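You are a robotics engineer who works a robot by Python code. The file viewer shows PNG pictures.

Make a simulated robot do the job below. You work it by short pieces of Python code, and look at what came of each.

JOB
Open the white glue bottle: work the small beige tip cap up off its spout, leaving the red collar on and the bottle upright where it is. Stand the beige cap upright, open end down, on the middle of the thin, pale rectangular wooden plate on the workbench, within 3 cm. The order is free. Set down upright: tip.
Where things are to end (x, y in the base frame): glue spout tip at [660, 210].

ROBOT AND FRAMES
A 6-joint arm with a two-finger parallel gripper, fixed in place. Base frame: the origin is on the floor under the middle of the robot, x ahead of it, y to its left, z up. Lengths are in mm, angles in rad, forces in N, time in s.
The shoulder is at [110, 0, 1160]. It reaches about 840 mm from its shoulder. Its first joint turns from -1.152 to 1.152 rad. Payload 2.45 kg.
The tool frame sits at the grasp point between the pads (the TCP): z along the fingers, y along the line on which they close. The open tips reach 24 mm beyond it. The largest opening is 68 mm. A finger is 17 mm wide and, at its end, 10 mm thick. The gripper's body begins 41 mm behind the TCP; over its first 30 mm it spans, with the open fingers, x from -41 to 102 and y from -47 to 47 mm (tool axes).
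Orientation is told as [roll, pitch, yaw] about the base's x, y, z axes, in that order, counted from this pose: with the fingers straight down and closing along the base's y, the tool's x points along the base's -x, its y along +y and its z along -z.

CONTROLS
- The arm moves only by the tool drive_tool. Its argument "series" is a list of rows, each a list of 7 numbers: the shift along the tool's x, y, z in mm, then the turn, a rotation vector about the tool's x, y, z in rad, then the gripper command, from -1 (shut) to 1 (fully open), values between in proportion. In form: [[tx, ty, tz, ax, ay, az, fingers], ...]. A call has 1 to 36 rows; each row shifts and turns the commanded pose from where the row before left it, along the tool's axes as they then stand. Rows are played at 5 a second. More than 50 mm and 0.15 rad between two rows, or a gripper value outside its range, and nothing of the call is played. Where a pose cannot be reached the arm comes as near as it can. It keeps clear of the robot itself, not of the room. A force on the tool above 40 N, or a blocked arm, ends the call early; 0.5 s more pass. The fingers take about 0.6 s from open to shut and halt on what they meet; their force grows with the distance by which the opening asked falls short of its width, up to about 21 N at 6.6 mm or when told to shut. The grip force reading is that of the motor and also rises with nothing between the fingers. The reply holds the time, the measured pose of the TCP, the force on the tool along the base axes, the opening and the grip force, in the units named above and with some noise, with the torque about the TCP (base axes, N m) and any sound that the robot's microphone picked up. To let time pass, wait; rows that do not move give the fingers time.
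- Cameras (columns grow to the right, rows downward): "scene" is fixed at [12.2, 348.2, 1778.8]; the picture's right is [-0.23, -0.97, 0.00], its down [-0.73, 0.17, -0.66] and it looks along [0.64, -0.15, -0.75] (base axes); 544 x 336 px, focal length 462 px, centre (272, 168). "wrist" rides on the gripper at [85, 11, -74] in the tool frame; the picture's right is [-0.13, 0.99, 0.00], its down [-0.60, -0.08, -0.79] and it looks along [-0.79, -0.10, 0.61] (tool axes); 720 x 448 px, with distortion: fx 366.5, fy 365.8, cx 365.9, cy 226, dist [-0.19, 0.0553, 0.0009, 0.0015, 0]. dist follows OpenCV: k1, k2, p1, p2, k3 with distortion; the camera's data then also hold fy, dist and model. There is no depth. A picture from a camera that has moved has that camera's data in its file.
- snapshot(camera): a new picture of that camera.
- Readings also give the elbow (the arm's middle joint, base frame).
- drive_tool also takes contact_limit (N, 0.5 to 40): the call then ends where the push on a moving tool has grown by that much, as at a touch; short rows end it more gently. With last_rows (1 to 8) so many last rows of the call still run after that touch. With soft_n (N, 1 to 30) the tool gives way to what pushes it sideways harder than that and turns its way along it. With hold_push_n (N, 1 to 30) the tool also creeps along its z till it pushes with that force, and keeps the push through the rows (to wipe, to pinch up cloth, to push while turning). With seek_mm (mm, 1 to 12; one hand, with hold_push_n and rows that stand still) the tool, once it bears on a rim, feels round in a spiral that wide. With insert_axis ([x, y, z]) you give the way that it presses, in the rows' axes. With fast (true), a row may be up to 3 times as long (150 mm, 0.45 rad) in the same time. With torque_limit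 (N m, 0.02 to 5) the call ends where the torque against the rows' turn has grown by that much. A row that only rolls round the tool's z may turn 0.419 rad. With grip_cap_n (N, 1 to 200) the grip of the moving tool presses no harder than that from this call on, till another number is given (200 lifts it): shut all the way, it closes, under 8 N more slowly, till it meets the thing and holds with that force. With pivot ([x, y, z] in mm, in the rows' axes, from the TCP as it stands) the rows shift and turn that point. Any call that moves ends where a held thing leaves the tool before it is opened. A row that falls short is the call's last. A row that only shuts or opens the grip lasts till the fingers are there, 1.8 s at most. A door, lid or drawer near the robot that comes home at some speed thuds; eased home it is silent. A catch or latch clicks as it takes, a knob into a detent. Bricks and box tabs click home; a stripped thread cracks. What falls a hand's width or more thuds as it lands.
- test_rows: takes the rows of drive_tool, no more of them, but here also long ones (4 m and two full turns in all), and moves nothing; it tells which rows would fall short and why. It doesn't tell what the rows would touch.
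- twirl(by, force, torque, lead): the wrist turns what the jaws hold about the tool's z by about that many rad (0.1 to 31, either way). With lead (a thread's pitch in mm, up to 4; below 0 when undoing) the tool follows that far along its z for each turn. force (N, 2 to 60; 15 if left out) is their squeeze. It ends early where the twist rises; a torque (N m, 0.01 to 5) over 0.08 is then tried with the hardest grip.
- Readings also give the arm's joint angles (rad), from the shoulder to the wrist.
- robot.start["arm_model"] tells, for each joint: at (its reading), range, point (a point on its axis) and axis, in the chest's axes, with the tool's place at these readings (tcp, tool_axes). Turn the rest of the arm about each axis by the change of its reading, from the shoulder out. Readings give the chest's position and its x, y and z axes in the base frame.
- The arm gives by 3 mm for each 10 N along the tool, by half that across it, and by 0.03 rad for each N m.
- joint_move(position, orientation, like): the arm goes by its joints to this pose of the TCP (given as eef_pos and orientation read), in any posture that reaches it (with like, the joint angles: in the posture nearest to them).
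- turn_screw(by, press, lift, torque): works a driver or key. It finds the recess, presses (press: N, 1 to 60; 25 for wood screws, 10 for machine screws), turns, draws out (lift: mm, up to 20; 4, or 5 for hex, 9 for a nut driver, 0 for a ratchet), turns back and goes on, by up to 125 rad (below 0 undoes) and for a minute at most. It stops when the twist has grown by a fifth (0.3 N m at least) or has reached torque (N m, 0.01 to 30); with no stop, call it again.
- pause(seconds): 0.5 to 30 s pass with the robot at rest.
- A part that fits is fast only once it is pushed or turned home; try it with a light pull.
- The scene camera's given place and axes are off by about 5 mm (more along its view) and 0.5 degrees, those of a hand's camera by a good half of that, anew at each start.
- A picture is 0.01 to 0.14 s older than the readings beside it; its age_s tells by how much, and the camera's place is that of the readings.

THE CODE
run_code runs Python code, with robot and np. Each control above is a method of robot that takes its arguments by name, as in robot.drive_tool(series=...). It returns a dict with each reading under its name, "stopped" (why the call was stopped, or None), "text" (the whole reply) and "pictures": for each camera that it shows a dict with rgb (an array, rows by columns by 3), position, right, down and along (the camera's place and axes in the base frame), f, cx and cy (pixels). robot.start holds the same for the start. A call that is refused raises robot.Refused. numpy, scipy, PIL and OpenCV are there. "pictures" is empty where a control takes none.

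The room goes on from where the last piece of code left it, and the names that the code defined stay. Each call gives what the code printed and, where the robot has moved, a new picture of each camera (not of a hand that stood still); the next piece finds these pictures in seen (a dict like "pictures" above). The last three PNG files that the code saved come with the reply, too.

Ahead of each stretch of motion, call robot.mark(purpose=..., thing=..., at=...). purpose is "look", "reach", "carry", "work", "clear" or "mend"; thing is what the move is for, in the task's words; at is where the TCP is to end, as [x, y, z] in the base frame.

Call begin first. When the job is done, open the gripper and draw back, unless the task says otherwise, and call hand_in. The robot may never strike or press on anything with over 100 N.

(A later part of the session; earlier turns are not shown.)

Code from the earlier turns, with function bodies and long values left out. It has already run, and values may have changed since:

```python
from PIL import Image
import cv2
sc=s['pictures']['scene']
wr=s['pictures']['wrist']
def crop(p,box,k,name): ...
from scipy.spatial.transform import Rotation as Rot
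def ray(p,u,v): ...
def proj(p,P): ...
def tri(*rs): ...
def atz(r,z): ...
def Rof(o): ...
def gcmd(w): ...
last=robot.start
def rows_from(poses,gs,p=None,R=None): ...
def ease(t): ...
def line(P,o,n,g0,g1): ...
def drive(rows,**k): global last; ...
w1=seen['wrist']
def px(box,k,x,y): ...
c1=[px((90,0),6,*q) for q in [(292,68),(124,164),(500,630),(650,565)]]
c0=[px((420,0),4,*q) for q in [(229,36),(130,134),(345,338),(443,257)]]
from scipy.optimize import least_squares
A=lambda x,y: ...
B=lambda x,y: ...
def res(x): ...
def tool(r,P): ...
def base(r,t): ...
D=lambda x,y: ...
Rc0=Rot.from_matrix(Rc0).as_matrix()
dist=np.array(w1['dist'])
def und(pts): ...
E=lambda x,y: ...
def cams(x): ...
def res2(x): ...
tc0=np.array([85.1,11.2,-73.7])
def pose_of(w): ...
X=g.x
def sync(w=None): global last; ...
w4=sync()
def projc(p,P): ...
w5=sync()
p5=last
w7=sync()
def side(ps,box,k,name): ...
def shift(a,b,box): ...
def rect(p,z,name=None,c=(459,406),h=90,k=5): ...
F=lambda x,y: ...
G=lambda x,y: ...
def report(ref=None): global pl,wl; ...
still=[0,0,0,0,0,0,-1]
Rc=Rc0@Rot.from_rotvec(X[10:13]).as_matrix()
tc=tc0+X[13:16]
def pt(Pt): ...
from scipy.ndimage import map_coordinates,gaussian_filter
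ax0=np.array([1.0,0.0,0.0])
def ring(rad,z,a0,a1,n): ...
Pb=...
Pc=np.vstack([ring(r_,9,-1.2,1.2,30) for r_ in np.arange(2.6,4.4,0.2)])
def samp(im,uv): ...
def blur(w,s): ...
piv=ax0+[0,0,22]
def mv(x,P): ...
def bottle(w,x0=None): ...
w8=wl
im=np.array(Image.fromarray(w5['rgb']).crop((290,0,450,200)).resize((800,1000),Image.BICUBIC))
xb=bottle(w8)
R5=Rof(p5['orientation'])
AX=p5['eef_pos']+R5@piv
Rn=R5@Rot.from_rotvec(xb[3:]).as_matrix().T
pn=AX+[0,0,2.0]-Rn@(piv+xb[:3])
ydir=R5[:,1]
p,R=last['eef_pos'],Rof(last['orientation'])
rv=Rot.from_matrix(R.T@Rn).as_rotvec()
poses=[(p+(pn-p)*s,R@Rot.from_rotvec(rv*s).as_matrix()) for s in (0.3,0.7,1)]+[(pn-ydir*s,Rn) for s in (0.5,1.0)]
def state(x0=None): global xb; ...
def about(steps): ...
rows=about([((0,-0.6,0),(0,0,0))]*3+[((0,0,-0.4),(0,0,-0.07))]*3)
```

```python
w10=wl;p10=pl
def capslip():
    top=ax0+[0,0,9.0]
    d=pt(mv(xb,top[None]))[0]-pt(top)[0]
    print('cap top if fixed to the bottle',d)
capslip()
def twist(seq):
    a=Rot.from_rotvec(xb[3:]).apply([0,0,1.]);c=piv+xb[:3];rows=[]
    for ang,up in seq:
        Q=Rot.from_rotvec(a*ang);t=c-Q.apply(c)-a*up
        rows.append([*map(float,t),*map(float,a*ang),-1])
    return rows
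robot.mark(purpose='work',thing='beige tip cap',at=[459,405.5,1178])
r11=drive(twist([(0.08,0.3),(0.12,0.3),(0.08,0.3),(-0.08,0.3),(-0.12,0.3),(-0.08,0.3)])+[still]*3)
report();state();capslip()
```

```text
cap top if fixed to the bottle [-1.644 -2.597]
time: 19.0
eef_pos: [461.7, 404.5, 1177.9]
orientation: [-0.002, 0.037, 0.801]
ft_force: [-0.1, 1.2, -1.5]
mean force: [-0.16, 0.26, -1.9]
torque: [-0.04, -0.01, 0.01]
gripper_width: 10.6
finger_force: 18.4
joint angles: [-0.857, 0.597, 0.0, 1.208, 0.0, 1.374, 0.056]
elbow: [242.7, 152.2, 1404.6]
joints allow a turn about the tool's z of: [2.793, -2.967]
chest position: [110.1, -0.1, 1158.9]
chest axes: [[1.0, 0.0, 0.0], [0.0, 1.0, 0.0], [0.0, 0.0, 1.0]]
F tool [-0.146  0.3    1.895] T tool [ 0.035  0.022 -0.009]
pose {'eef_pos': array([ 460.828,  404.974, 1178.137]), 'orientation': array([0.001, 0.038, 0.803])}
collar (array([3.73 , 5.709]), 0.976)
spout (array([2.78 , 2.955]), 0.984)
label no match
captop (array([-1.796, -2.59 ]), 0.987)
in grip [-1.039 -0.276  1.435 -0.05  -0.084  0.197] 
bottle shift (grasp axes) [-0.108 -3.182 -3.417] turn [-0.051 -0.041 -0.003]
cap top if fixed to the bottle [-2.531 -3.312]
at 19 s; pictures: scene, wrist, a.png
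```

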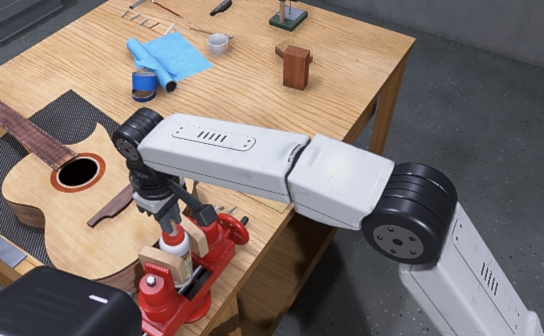

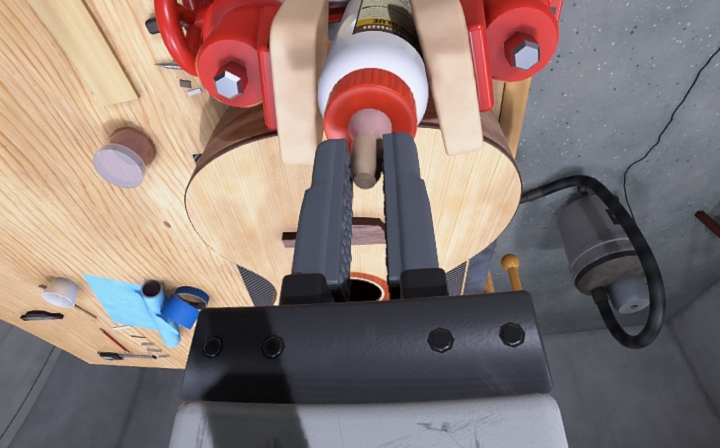

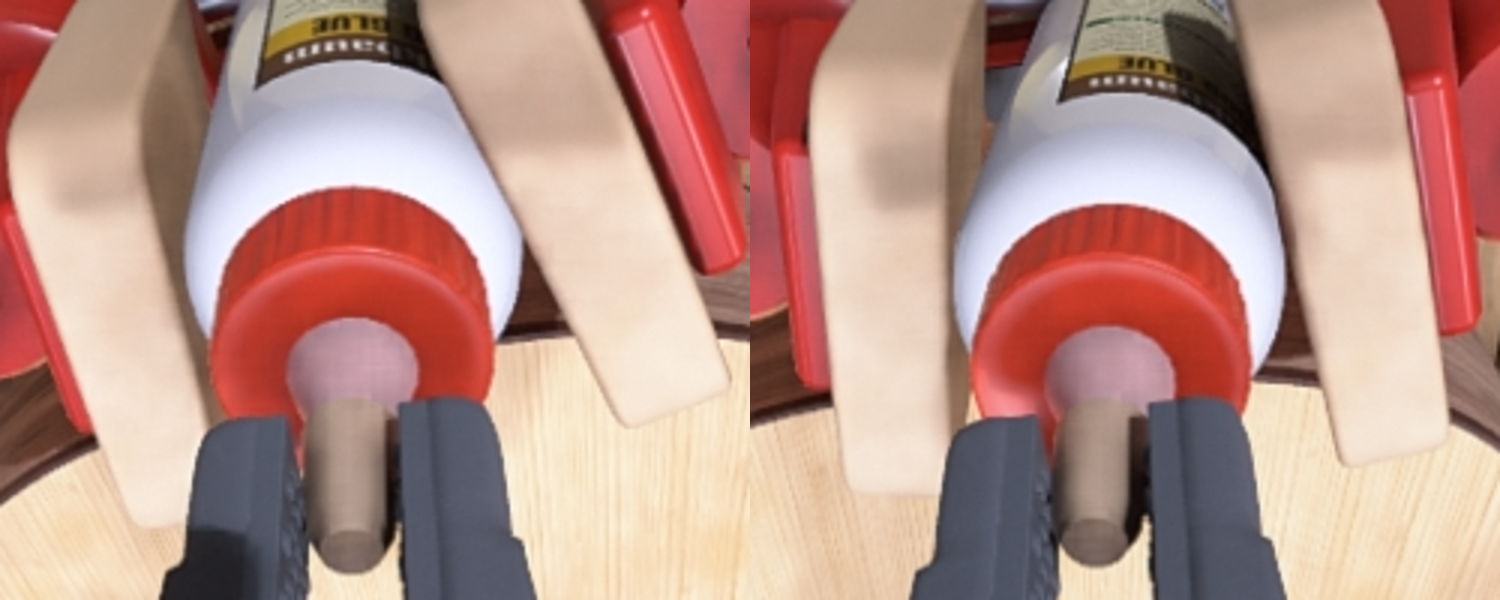

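```python
w11=wl;p11=pl
def avg(n=8,cam='wrist'):
    ps=[robot.snapshot(camera=cam)['pictures'][cam] for _ in range(n)]
    q=dict(ps[-1]);q['rgb']=np.mean([p['rgb'] for p in ps],0).round().astype(np.uint8);return q
wa=avg();sa=avg(8,'scene')
side([w5,wa],(330,95,405,200),10,'a.png')
side([sc,sa],(150,215,230,315),9,'b.png')
for z in (980,990,1000,1010): print(z,[atz(ray(sc,*(np.array(px((130,200),6,*q))+[0.85,-1.5])),z) for q in [(365,605),(500,432),(355,538),(410,490),(295,548),(420,408)]])
```

```text
980 [array([412.401, 407.361, 980.   ]), array([461.546, 358.374, 980.   ]), array([435.339, 407.826, 980.   ]), array([447.794, 389.049, 980.   ]), array([436.221, 426.389, 980.   ]), array([475.972, 382.25 , 980.   ])]
990 [array([407.39, 406.62, 990.  ]), array([455.92 , 358.247, 990.   ]), array([430.042, 407.079, 990.   ]), array([442.341, 388.537, 990.   ]), array([430.913, 425.41 , 990.   ]), array([470.166, 381.824, 990.   ])]
1000 [array([ 402.38 ,  405.879, 1000.   ]), array([ 450.295,  358.119, 1000.   ]), array([ 424.745,  406.333, 1000.   ]), array([ 436.888,  388.026, 1000.   ]), array([ 425.604,  424.431, 1000.   ]), array([ 464.36 ,  381.398, 1000.   ])]
1010 [array([ 397.37 ,  405.139, 1010.   ]), array([ 444.67 ,  357.992, 1010.   ]), array([ 419.447,  405.587, 1010.   ]), array([ 431.434,  387.515, 1010.   ]), array([ 420.296,  423.452, 1010.   ]), array([ 458.555,  380.972, 1010.   ])]
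at 19 s; pictures: a.png, b.png
```

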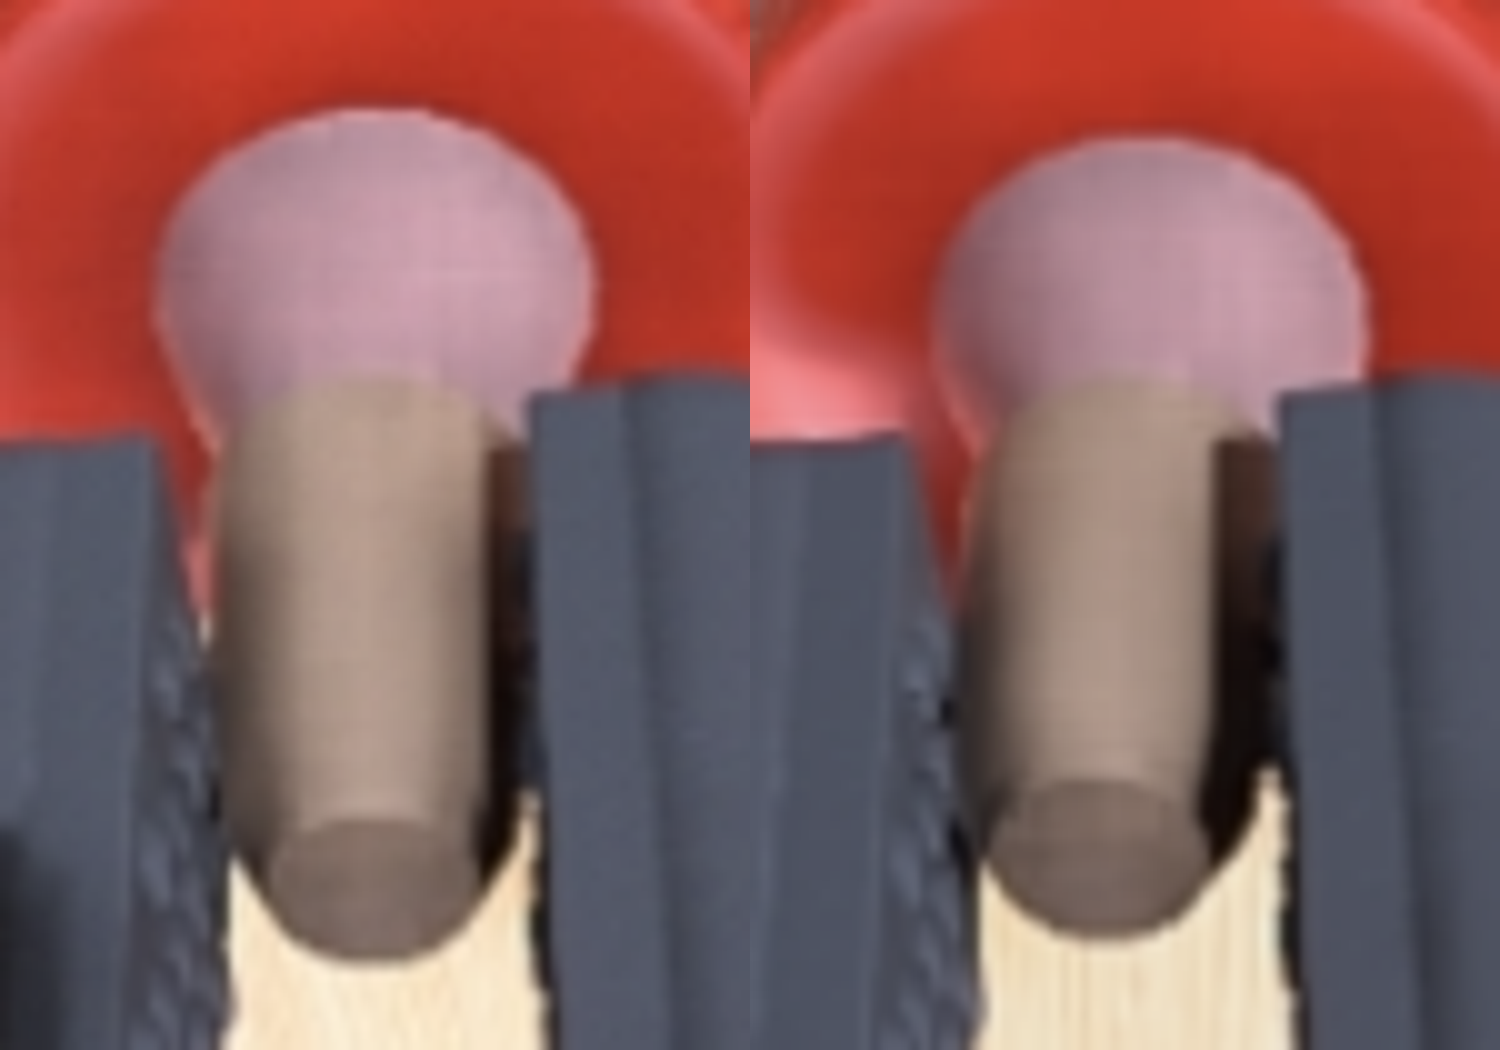

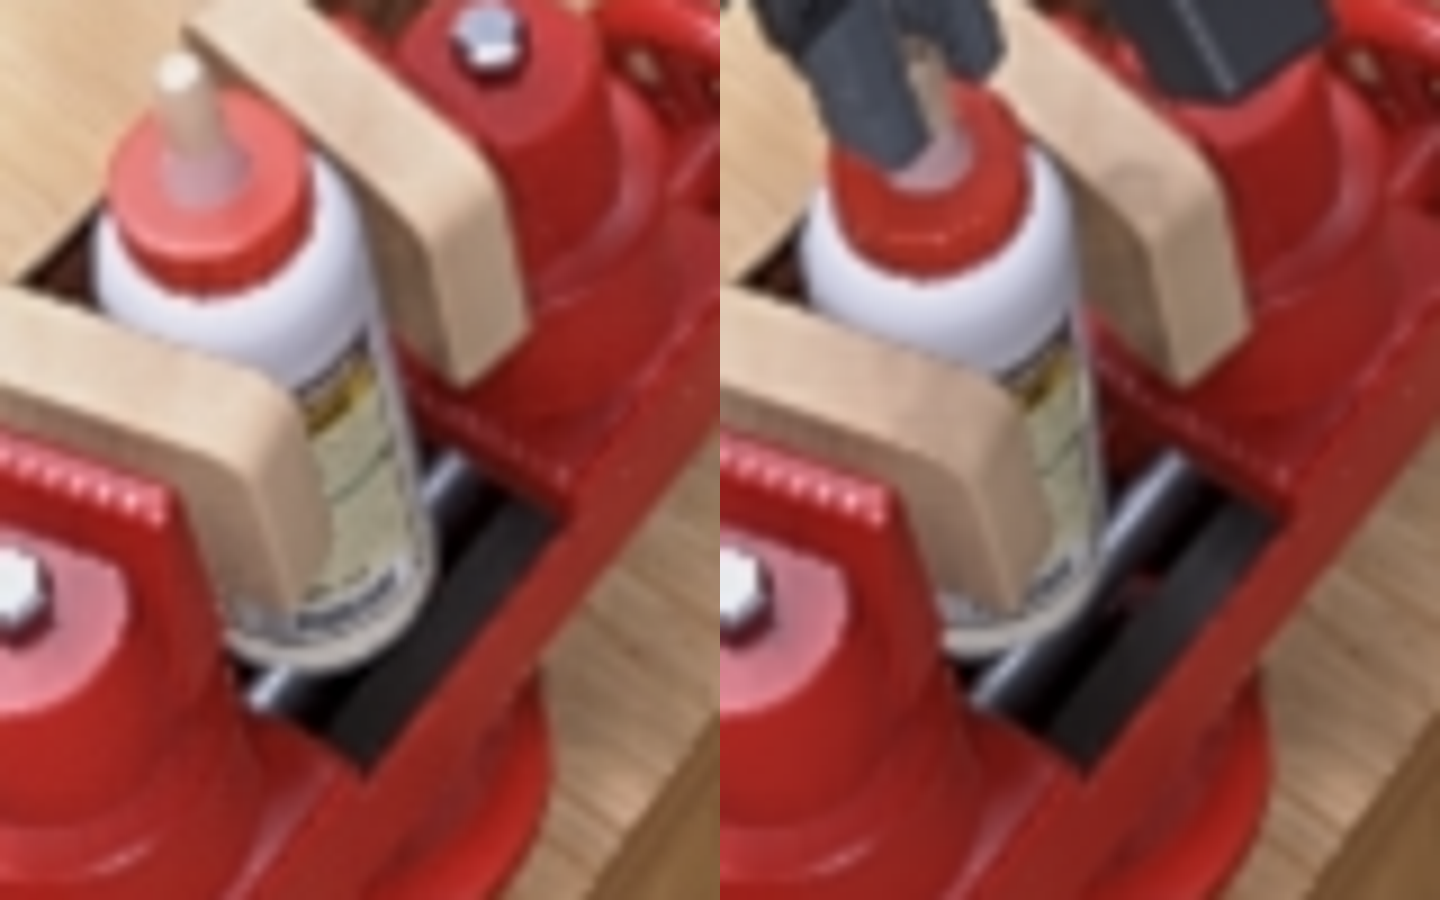

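```python
def bottle_to(shift_,turn,S=(0.15,0.45,0.8,1)):
    Rn=R5@Rot.from_rotvec(turn).as_matrix()@Rot.from_rotvec(xb[3:]).as_matrix().T
    c=piv+xb[:3]
    p,R=np.array(last['eef_pos']),Rof(last['orientation']);rv=Rot.from_matrix(R.T@Rn).as_rotvec()
    c0_=p+R@c;c1_=AX+R5@np.array(shift_,float);poses=[]
    for s in S:
        Q=R@Rot.from_rotvec(rv*s).as_matrix();poses.append((c0_+(c1_-c0_)*s-Q@c,Q))
    return rows_from(poses,[-1]*len(S)),[float(v) for v in poses[-1][0]]
rows,at=bottle_to((-0.5,0,-3.0),(0,0.008,0))
robot.mark(purpose='mend',thing='white glue bottle',at=at)
r12=drive(rows+[still]*3)
report();state();capslip()
side([sc,avg(4,'scene')],(150,215,230,315),9,'b.png')
```

```text
time: 20.5
eef_pos: [459.2, 409.3, 1177.8]
orientation: [-0.049, 0.096, 0.796]
ft_force: [2.3, -2.7, -0.5]
mean force: [2.13, -2.38, -0.91]
torque: [-0.08, -0.07, -0.01]
gripper_width: 10.6
finger_force: 19.0
joint angles: [-0.878, 0.648, 0.0, 1.127, -0.04, 1.464, 0.086]
elbow: [245.9, 164.3, 1393.1]
joints allow a turn about the tool's z of: [2.793, -2.967]
chest position: [110.2, -0.2, 1158.9]
chest axes: [[1.0, 0.0, -0.0001], [0.0, 1.0, 0.0001], [0.0001, -0.0001, 1.0]]
F tool [ 0.122 -3.138  1.081] T tool [0.105 0.009 0.02 ]
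pose {'eef_pos': array([ 459.87 ,  410.412, 1178.139]), 'orientation': array([-0.045,  0.096,  0.797])}
collar (array([3.675, 5.674]), 0.975)
spout (array([2.438, 2.846]), 0.989)
label no match
captop (array([-1.552, -2.629]), 0.988)
in grip [ 0.245 -0.254 -0.419 -0.053 -0.092  0.191] 
bottle shift (grasp axes) [-0.165  0.403 -5.507] turn [ 0.002 -0.    -0.007]
cap top if fixed to the bottle [-3.22  -2.242]
at 21 s; pictures: scene, wrist, a.png, b.png
```

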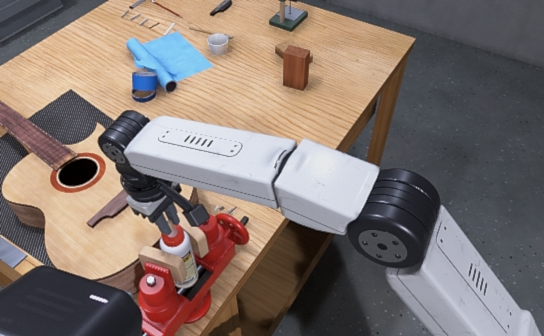

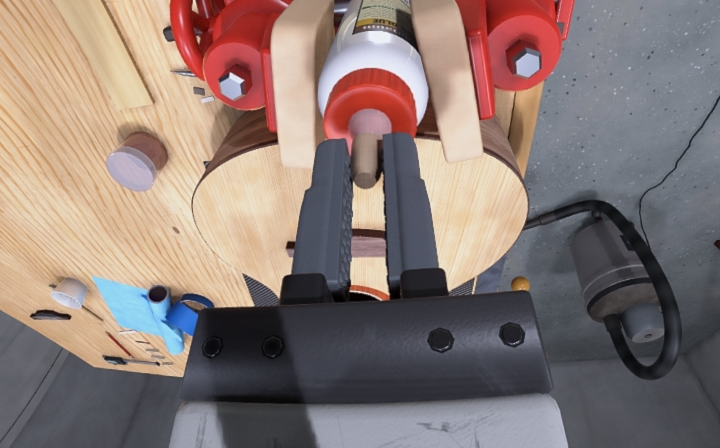

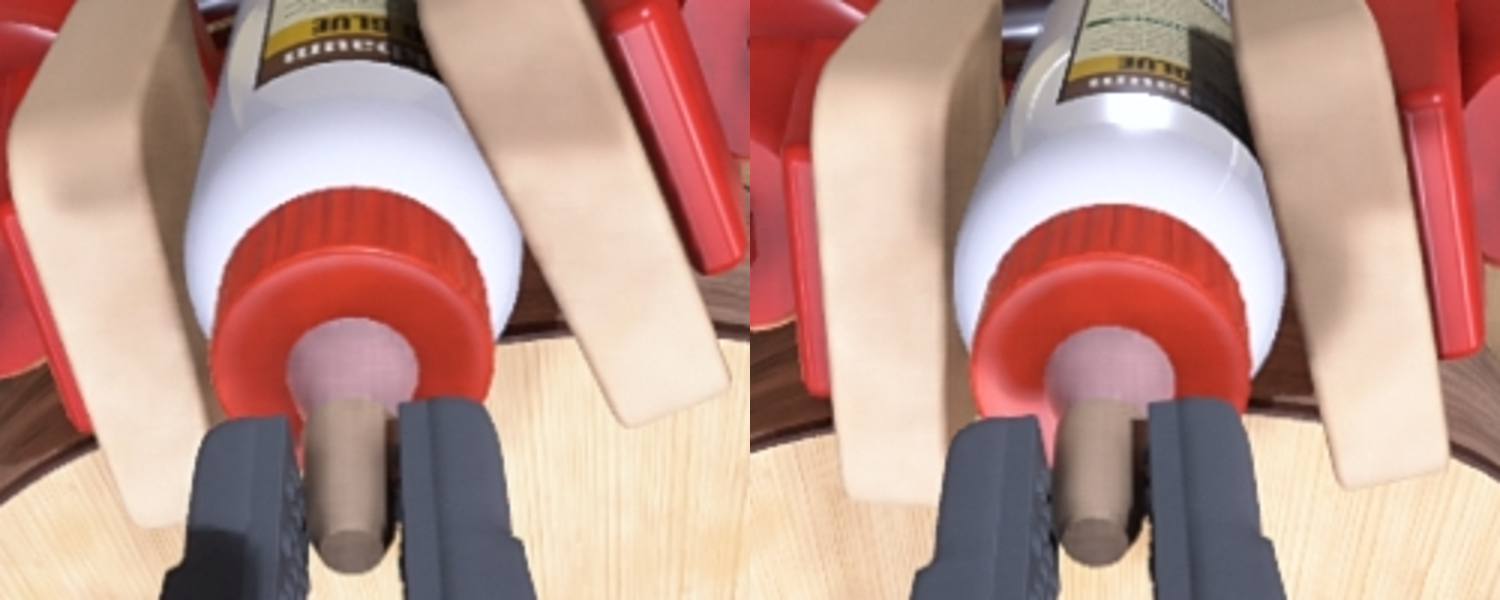

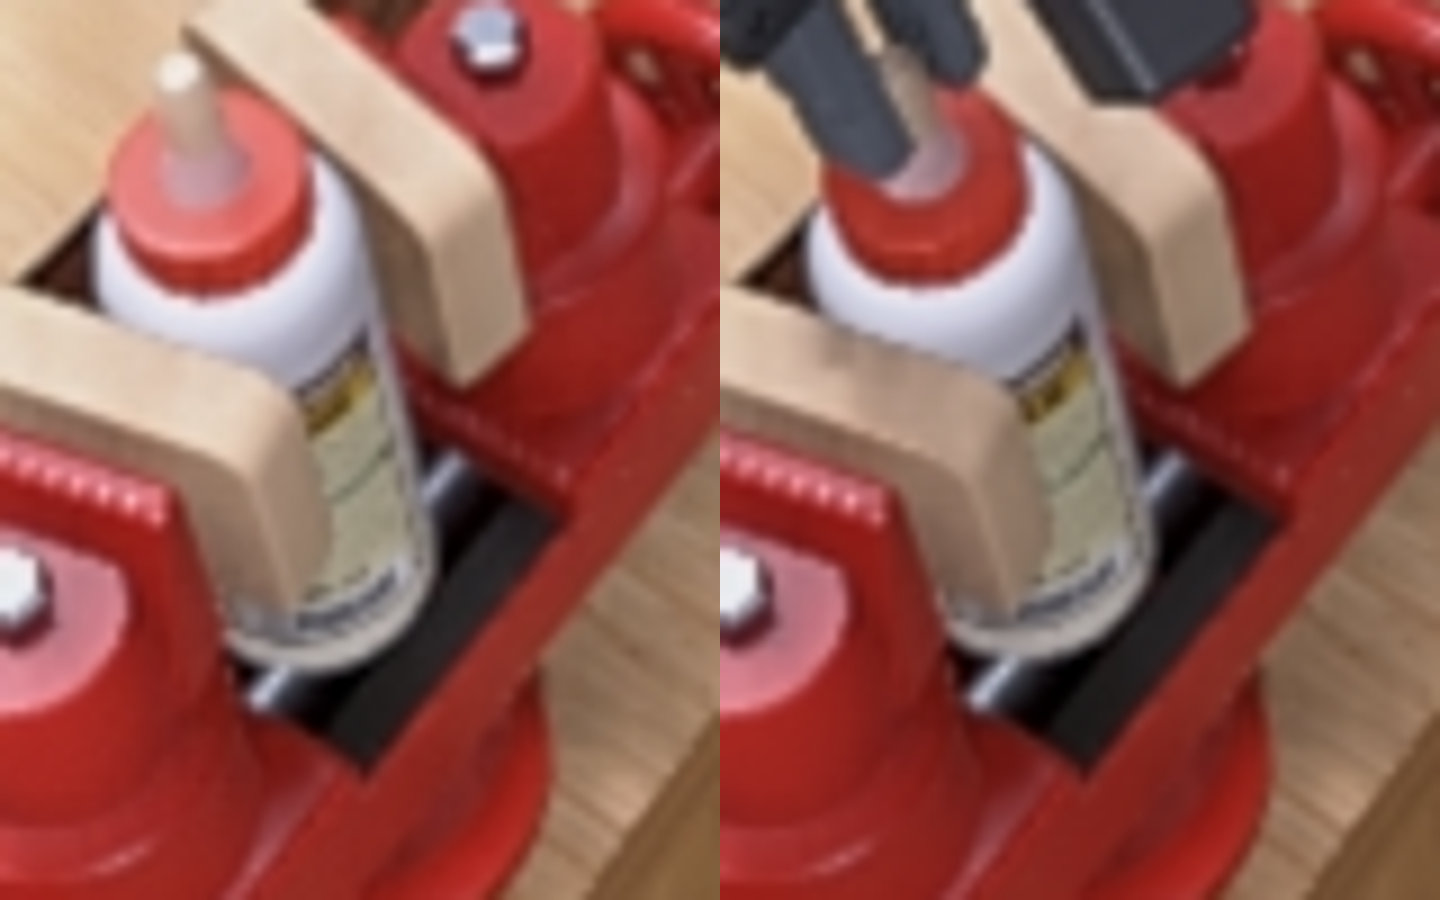

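```python
w12=wl;p12=pl
robot.mark(purpose='work',thing='beige tip cap',at=[458,412,1181])
rows=about([((0.37*0.8,0.93*0.8,0),(0,0,0))]*3+[((0,0,-0.8),(0,0,0))]*3)
r13=drive(rows+[still]*3)
report(w12);state();capslip()
```

```text
time: 22.4
eef_pos: [459.1, 408.8, 1178.0]
orientation: [-0.052, 0.097, 0.793]
ft_force: [6.1, -4.7, -3.9]
mean force: [5.7, -4.45, -4.44]
torque: [-0.09, -0.21, -0.04]
gripper_width: 10.6
finger_force: 19.1
joint angles: [-0.88, 0.646, 0.0, 1.131, -0.044, 1.464, 0.091]
elbow: [245.3, 163.1, 1396.1]
joints allow a turn about the tool's z of: [2.793, -2.967]
chest position: [110.3, -0.2, 1158.9]
chest axes: [[1.0, 0.0, -0.0002], [0.0, 1.0, 0.0001], [0.0002, -0.0001, 1.0]]
F tool [-1.255 -6.948  4.706] T tool [ 0.208 -0.08   0.065]
pose {'eef_pos': array([ 458.155,  409.085, 1177.909]), 'orientation': array([-0.05 ,  0.096,  0.794])}
collar (array([0.025, 0.694]), 0.999)
spout (array([-0.313,  0.258]), 0.998)
label (array([0.896, 1.335]), 0.982)
captop (array([ 0.122, -0.372]), 0.997)
in grip [ 0.064 -0.393 -0.103 -0.057 -0.101  0.201] 
bottle shift (grasp axes) [ 1.808  0.063 -4.96 ] turn [ 0.003 -0.01   0.006]
cap top if fixed to the bottle [-3.702 -2.823]
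at 22 s; pictures: scene, wrist, a.png
```

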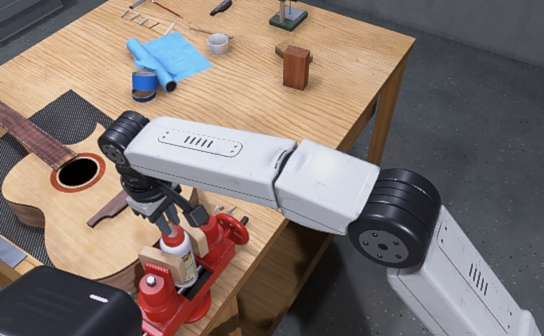

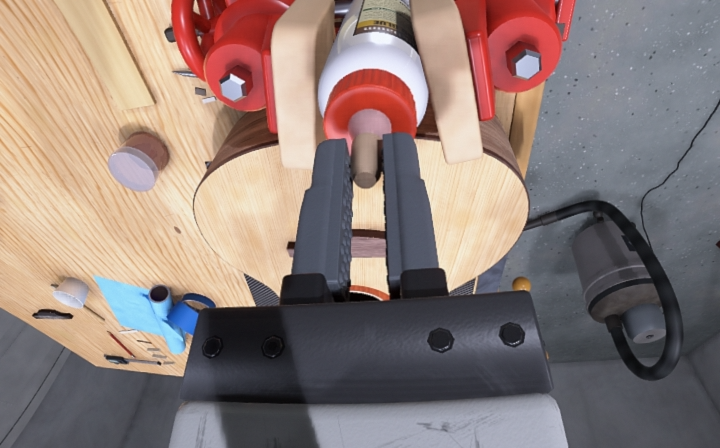

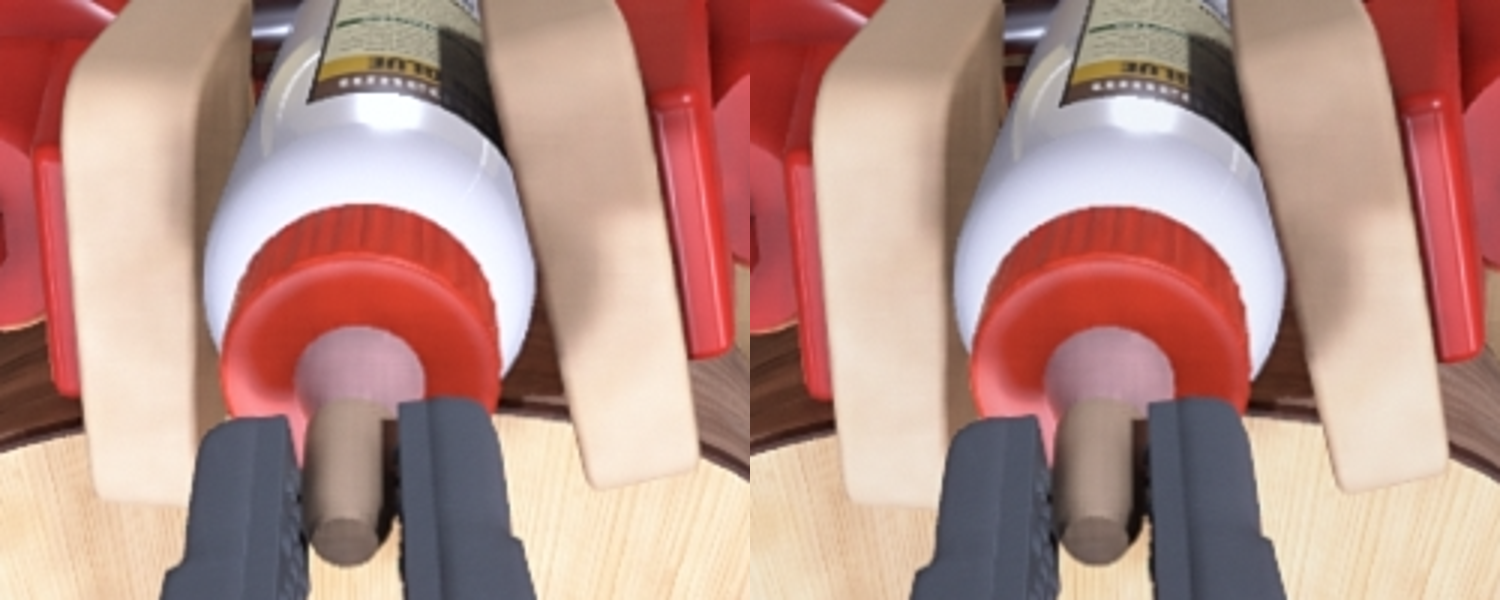

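```python
w13=wl;p13=pl
rows=about([((0,0,-1.0),(0,0,0))]*3)
r14=drive(rows+[still]*3)
report(w13);state();capslip()
```

```text
time: 23.7
eef_pos: [458.1, 410.2, 1182.4]
orientation: [-0.045, 0.095, 0.796]
ft_force: [-0.7, 0.4, 0.2]
mean force: [-0.16, 0.11, -0.07]
torque: [-0.01, -0.01, -0.02]
gripper_width: 10.6
finger_force: 18.5
joint angles: [-0.88, 0.644, 0.0, 1.117, -0.037, 1.478, 0.087]
elbow: [245.3, 163.1, 1396.1]
joints allow a turn about the tool's z of: [2.793, -2.967]
chest position: [110.1, -0.1, 1158.9]
chest axes: [[1.0, 0.0, 0.0], [0.0, 1.0, 0.0], [0.0, 0.0, 1.0]]
heard: pop
F tool [0.027 0.194 0.064] T tool [0.012 0.001 0.021]
pose {'eef_pos': array([ 458.569,  410.615, 1183.072]), 'orientation': array([-0.042,  0.095,  0.797])}
collar (array([-2.856, -7.51 ]), 0.969)
spout (array([ -3.417, -10.18 ]), 0.936)
label (array([-2.859, -4.194]), 0.87)
captop (array([-0.028, -0.141]), 0.997)
in grip [-0.96  -1.67   8.445 -0.047 -0.1    0.223] 
bottle shift (grasp axes) [ 0.083 -0.316 -1.564] turn [ 0.005 -0.01   0.025]
cap top if fixed to the bottle [ -6.404 -18.44 ]
at 24 s; pictures: scene, wrist, a.png
```

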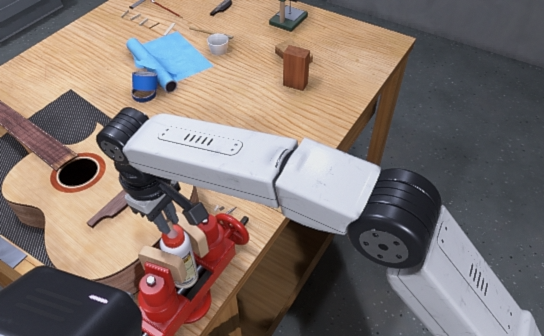

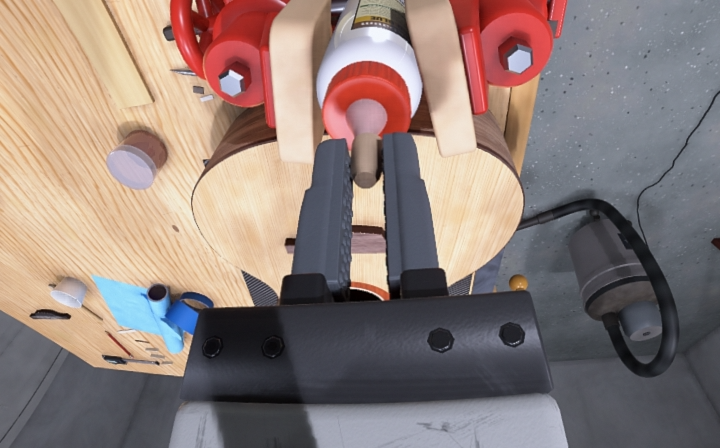

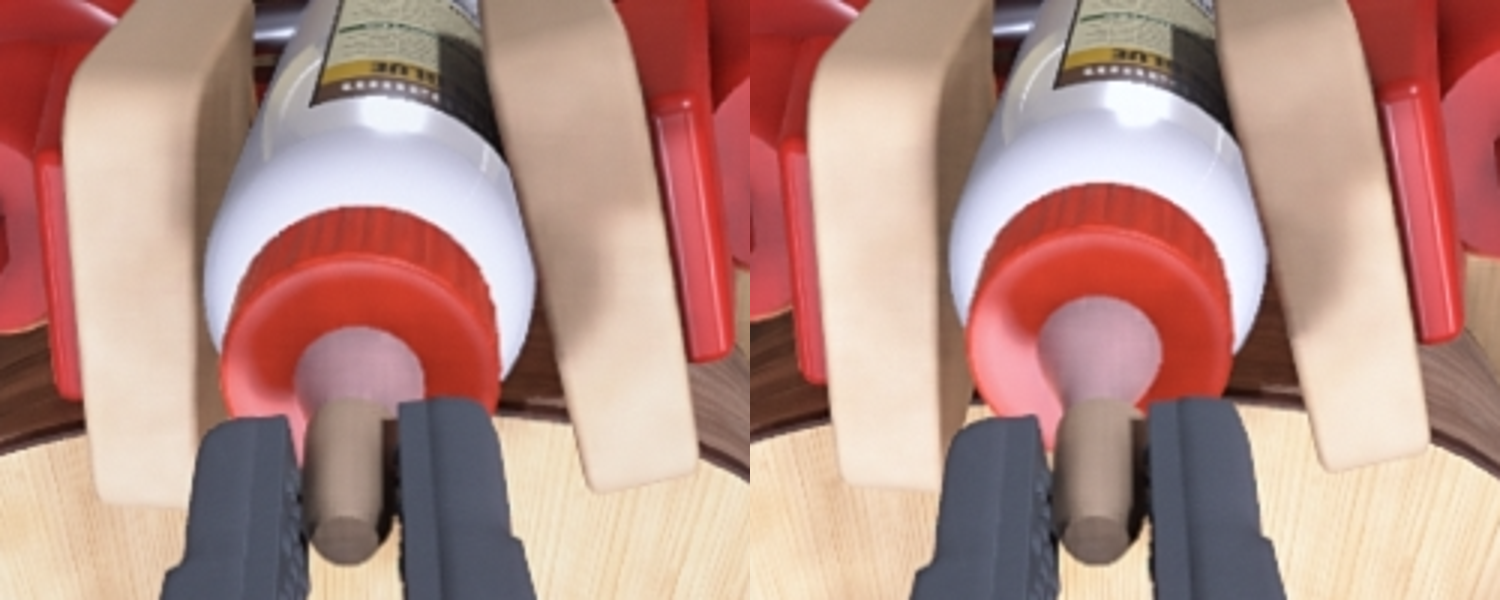

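```python
w14=wl;p14=pl
print('wheel top',tri(ray(sc,232,218),ray(w1,214,35)),'handle',tri(ray(sc,246,218),ray(w1,199,36)))
from scipy.interpolate import PchipInterpolator
p=np.array(last['eef_pos']);o0=np.array(last['orientation']);o1=np.array([-0.043,0.089,0.45])
capb=np.array([0.5,0.3,28.2])
end=np.array([664.5,212.5,925+28])-Rof(o1)@capb
n=22;tt=np.arange(1,n+1)
zf=PchipInterpolator([0,1,2,3,4,5,7,9,13,17,20,22],[p[2],p[2]+3,p[2]+9,p[2]+18,p[2]+29,p[2]+38,p[2]+45,p[2]+38,1165,1060,995,end[2]])
poses=[]
for t in tt:
    s_=ease(np.clip((t-4)/15,0,1))
    xy=p[:2]+(end[:2]-p[:2])*s_+np.array([0.6,-0.7])*min(t/2,1)*(1-s_)
    poses.append((np.r_[xy,zf(t)],Rof(o0+(o1-o0)*s_)))
rows=rows_from(poses,[-1]*n)
print(np.array([q for q,_ in poses]).round(0)[::2],np.linalg.norm(np.array(rows)[:,:3],axis=1).round(0))
tr=robot.test_rows(series=rows)['text'];print(tr)
assert 'every row' in tr
robot.mark(purpose='carry',thing='beige tip cap',at=[float(v) for v in end])
r15=drive(rows+[still]*2)
w15=sync();p15=last
side([w14,w15],(330,95,405,200),10,'a.png')
side([sc,avg(4,'scene')],(150,215,230,315),9,'b.png')
```

```text
wheel top (array([ 524.83 ,  306.033, 1051.225]), [1.78, 1.78]) handle (array([588.911, 270.552, 951.367]), [2.47, 2.47])
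[[ 459.  410. 1186.]
 [ 459.  410. 1201.]
 [ 462.  407. 1221.]
 [ 481.  390. 1228.]
 [ 513.  359. 1221.]
 [ 553.  322. 1200.]
 [ 594.  283. 1165.]
 [ 630.  249. 1115.]
 [ 657.  224. 1060.]
 [ 667.  215. 1011.]
 [ 667.  215.  986.]] [ 3.  6.  9. 11. 10. 11. 16. 20. 24. 28. 31. 33. 33. 35. 36. 35. 31. 27.
 24. 16.  9.  5.]
every row is in reach
time: 28.6
eef_pos: [663.6, 212.6, 981.6]
orientation: [-0.047, 0.091, 0.445]
ft_force: [1.0, -0.2, 0.7]
mean force: [0.1, 0.02, -0.22]
torque: [-0.03, 0.01, -0.01]
gripper_width: 10.6
finger_force: 18.7
joint angles: [-0.38, 1.063, 0.0, 0.981, -0.056, 1.185, -0.045]
elbow: [380.8, 108.8, 1289.4]
joints allow a turn about the tool's z of: [2.967, -2.967]
chest position: [110.1, -0.1, 1158.9]
chest axes: [[1.0, 0.0, 0.0], [0.0, 1.0, 0.0], [0.0, 0.0, 1.0]]
pose {'eef_pos': array([665.023, 212.461, 983.001]), 'orientation': array([-0.044,  0.093,  0.448])}
at 29 s; pictures: scene, wrist, a.png, b.png
```

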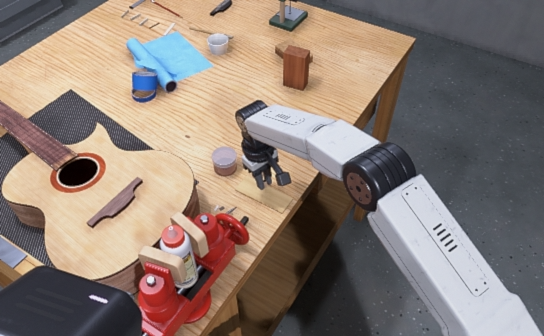

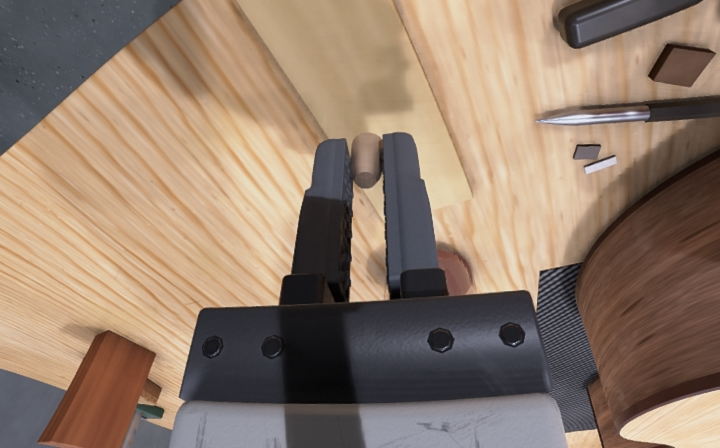

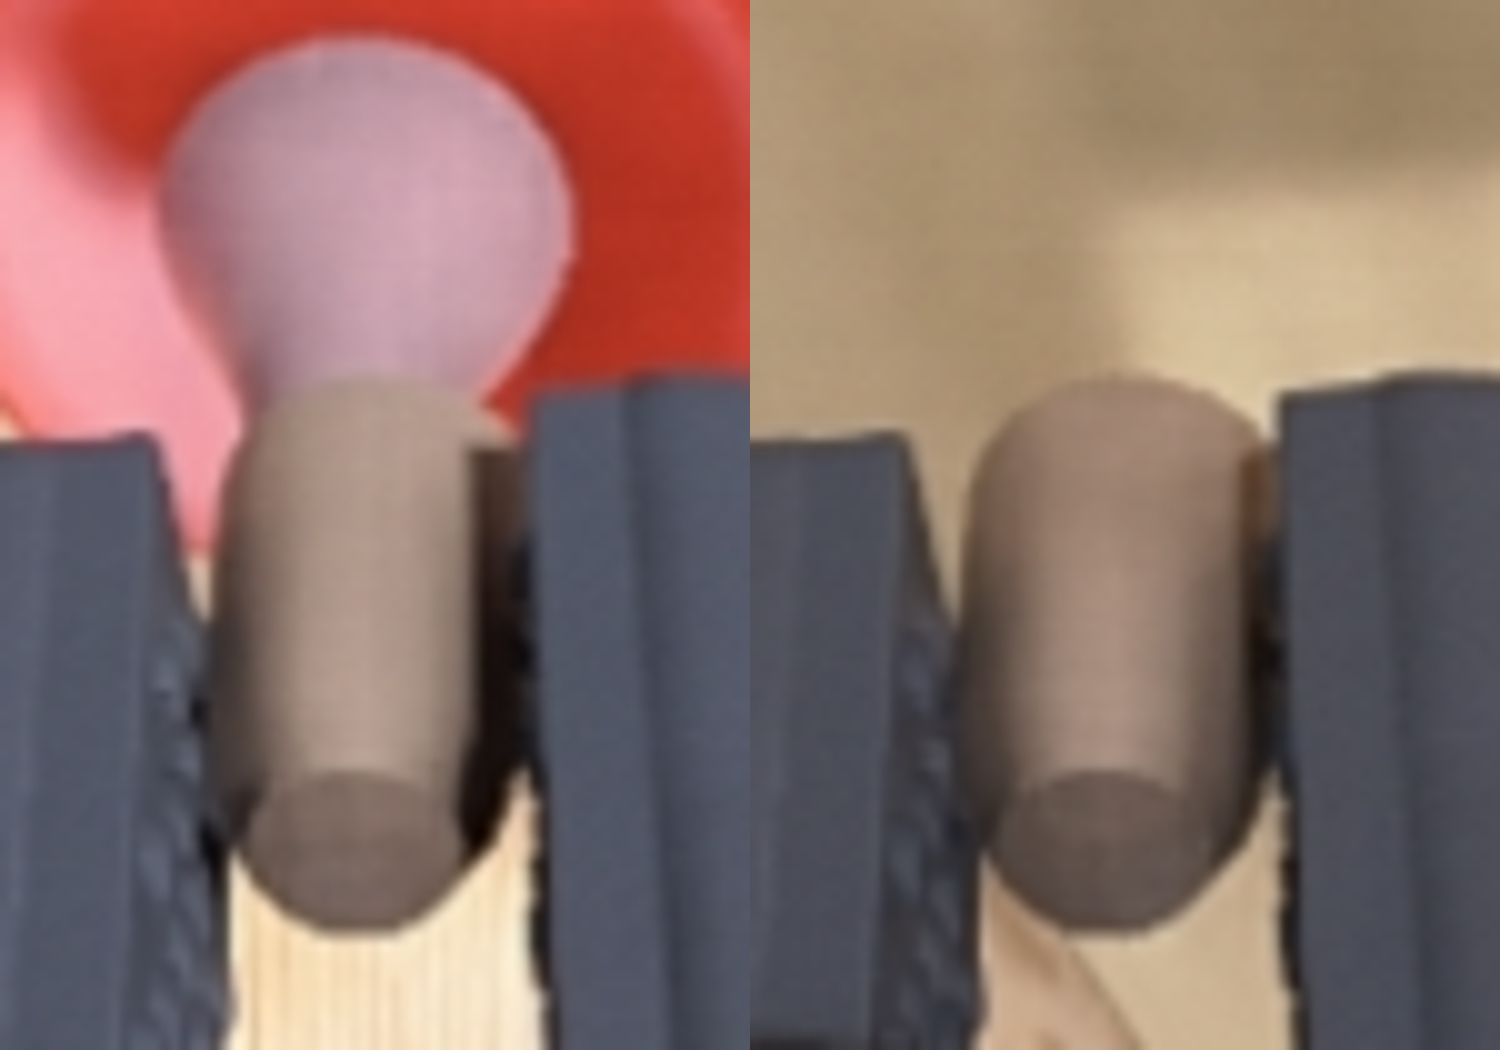

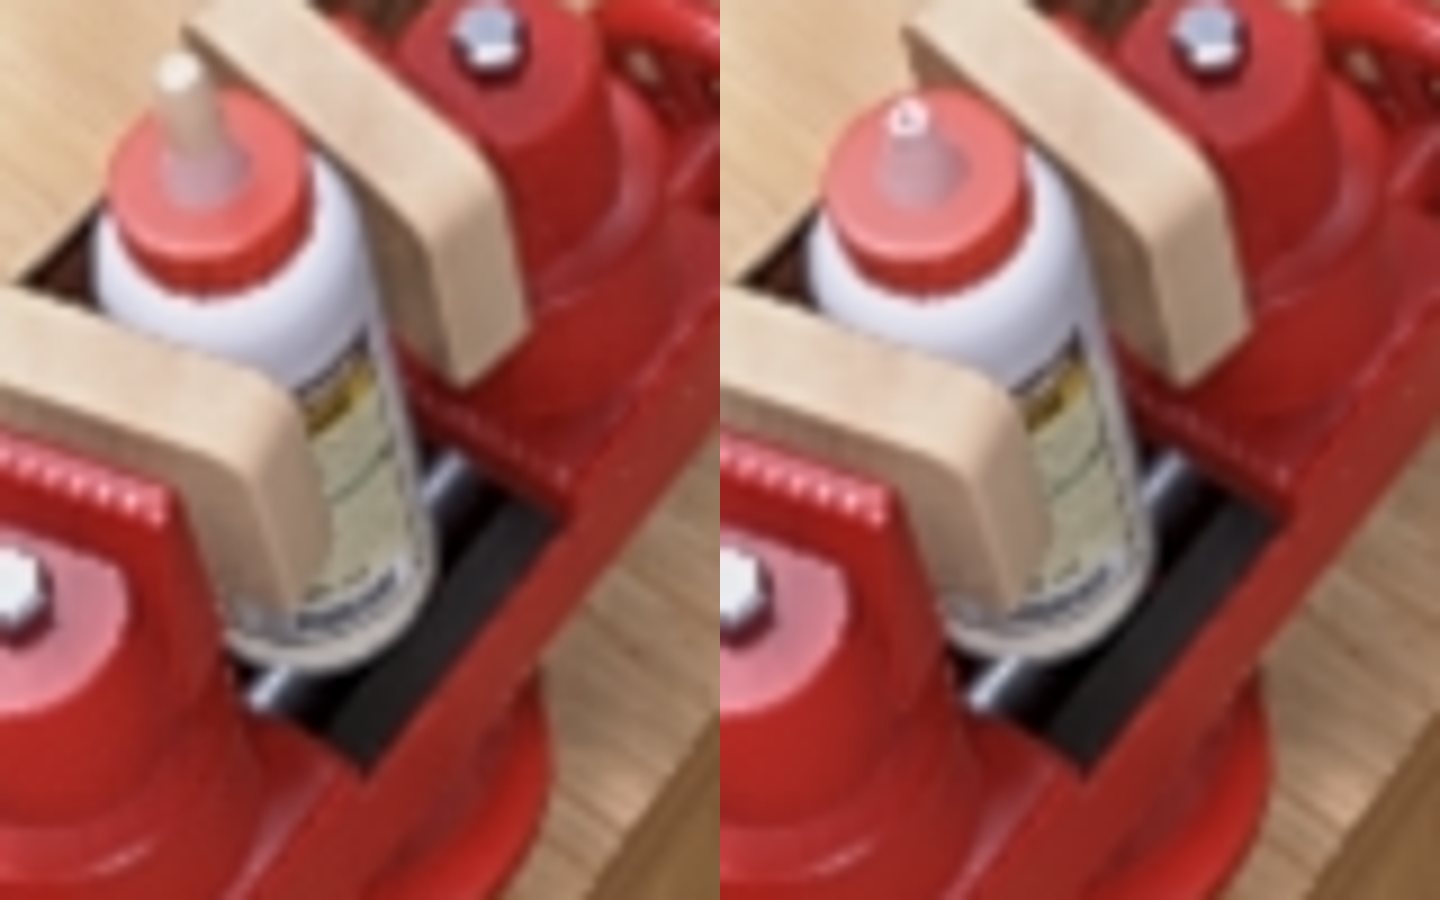

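```python
def rayc(w,u,v):
    ps=pose_of(w);R=Rof(ps['orientation']);d=R@Rc@np.r_[und([(u,v)])[0],1]
    return ps['eef_pos']+R@tc,d/np.linalg.norm(d)
print(tri(rayc(w15,471,197.5),rayc(w1,*c1[3]),rayc(wr,*c0[3])))
print([tri(rayc(w1,*a),rayc(wr,*b))[0] for a,b in zip(c1,c0)])
print('edges',[atz(rayc(w15,*q),925) for q in [(392,0),(471,197.5),(237,0),(325,132)]])
print('cap bottom',base(p15,capb))
crop(w15,(400,140,520,240),7,'a.png')
```

```text
(array([692.792, 273.842, 925.866]), [0.37, 0.39, 0.17])
[array([601.466, 183.551, 924.941]), array([634.75 , 149.769, 926.513]), array([728.359, 240.043, 923.215]), array([692.96 , 273.815, 925.318])]
edges [array([620.373, 203.276, 925.   ]), array([693.874, 274.661, 925.   ]), array([636.933, 149.933, 925.   ]), array([682.464, 195.088, 925.   ])]
cap bottom [662.628 210.275 954.982]
at 29 s; pictures: a.png
```

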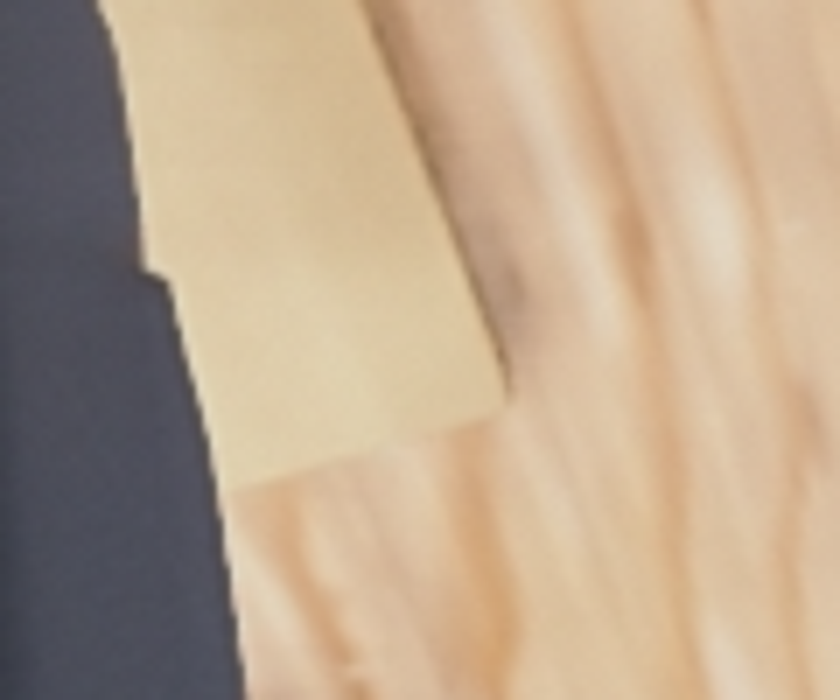

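```python
p=np.array(last['eef_pos']);R=Rof(last['orientation'])
dz=np.cumsum([3,5,5,4.5,3.5,2.5,1.5]+[0.8]*13)
poses=[(p+[min(d/20,1)*1.0,min(d/20,1)*1.0,-d],R) for d in dz]
robot.mark(purpose='carry',thing='beige tip cap',at=[666,213.5,953.5])
r16=drive(rows_from(poses,[-1]*len(dz)),contact_limit=2.0)
w16=sync();p16=last
print('cap bottom',base(p16,capb))
side([w15,w16],(310,85,425,200),7,'a.png')
```

```text
time: 31.6
eef_pos: [667.4, 215.2, 954.9]
orientation: [-0.045, 0.091, 0.446]
ft_force: [-0.4, -0.4, 0.7]
torque: [0.03, 0.0, -0.03]
gripper_width: 10.6
finger_force: 19.0
joint angles: [-0.382, 1.121, 0.0, 0.953, -0.056, 1.155, -0.042]
elbow: [385.9, 111.1, 1272.0]
joints allow a turn about the tool's z of: [2.967, -2.967]
chest position: [110.1, -0.1, 1158.9]
chest axes: [[1.0, 0.0, 0.0], [0.0, 1.0, 0.0], [0.0, 0.0, 1.0]]
stopped in row 12: the force on the tool changed by as much as was asked; the commanded pose now lies on the row's line, as far along as the tool got
pose {'eef_pos': array([665.497, 213.576, 955.655]), 'orientation': array([-0.044,  0.093,  0.447])}
cap bottom [663.087 211.379 927.638]
at 32 s; pictures: scene, wrist, a.png
```

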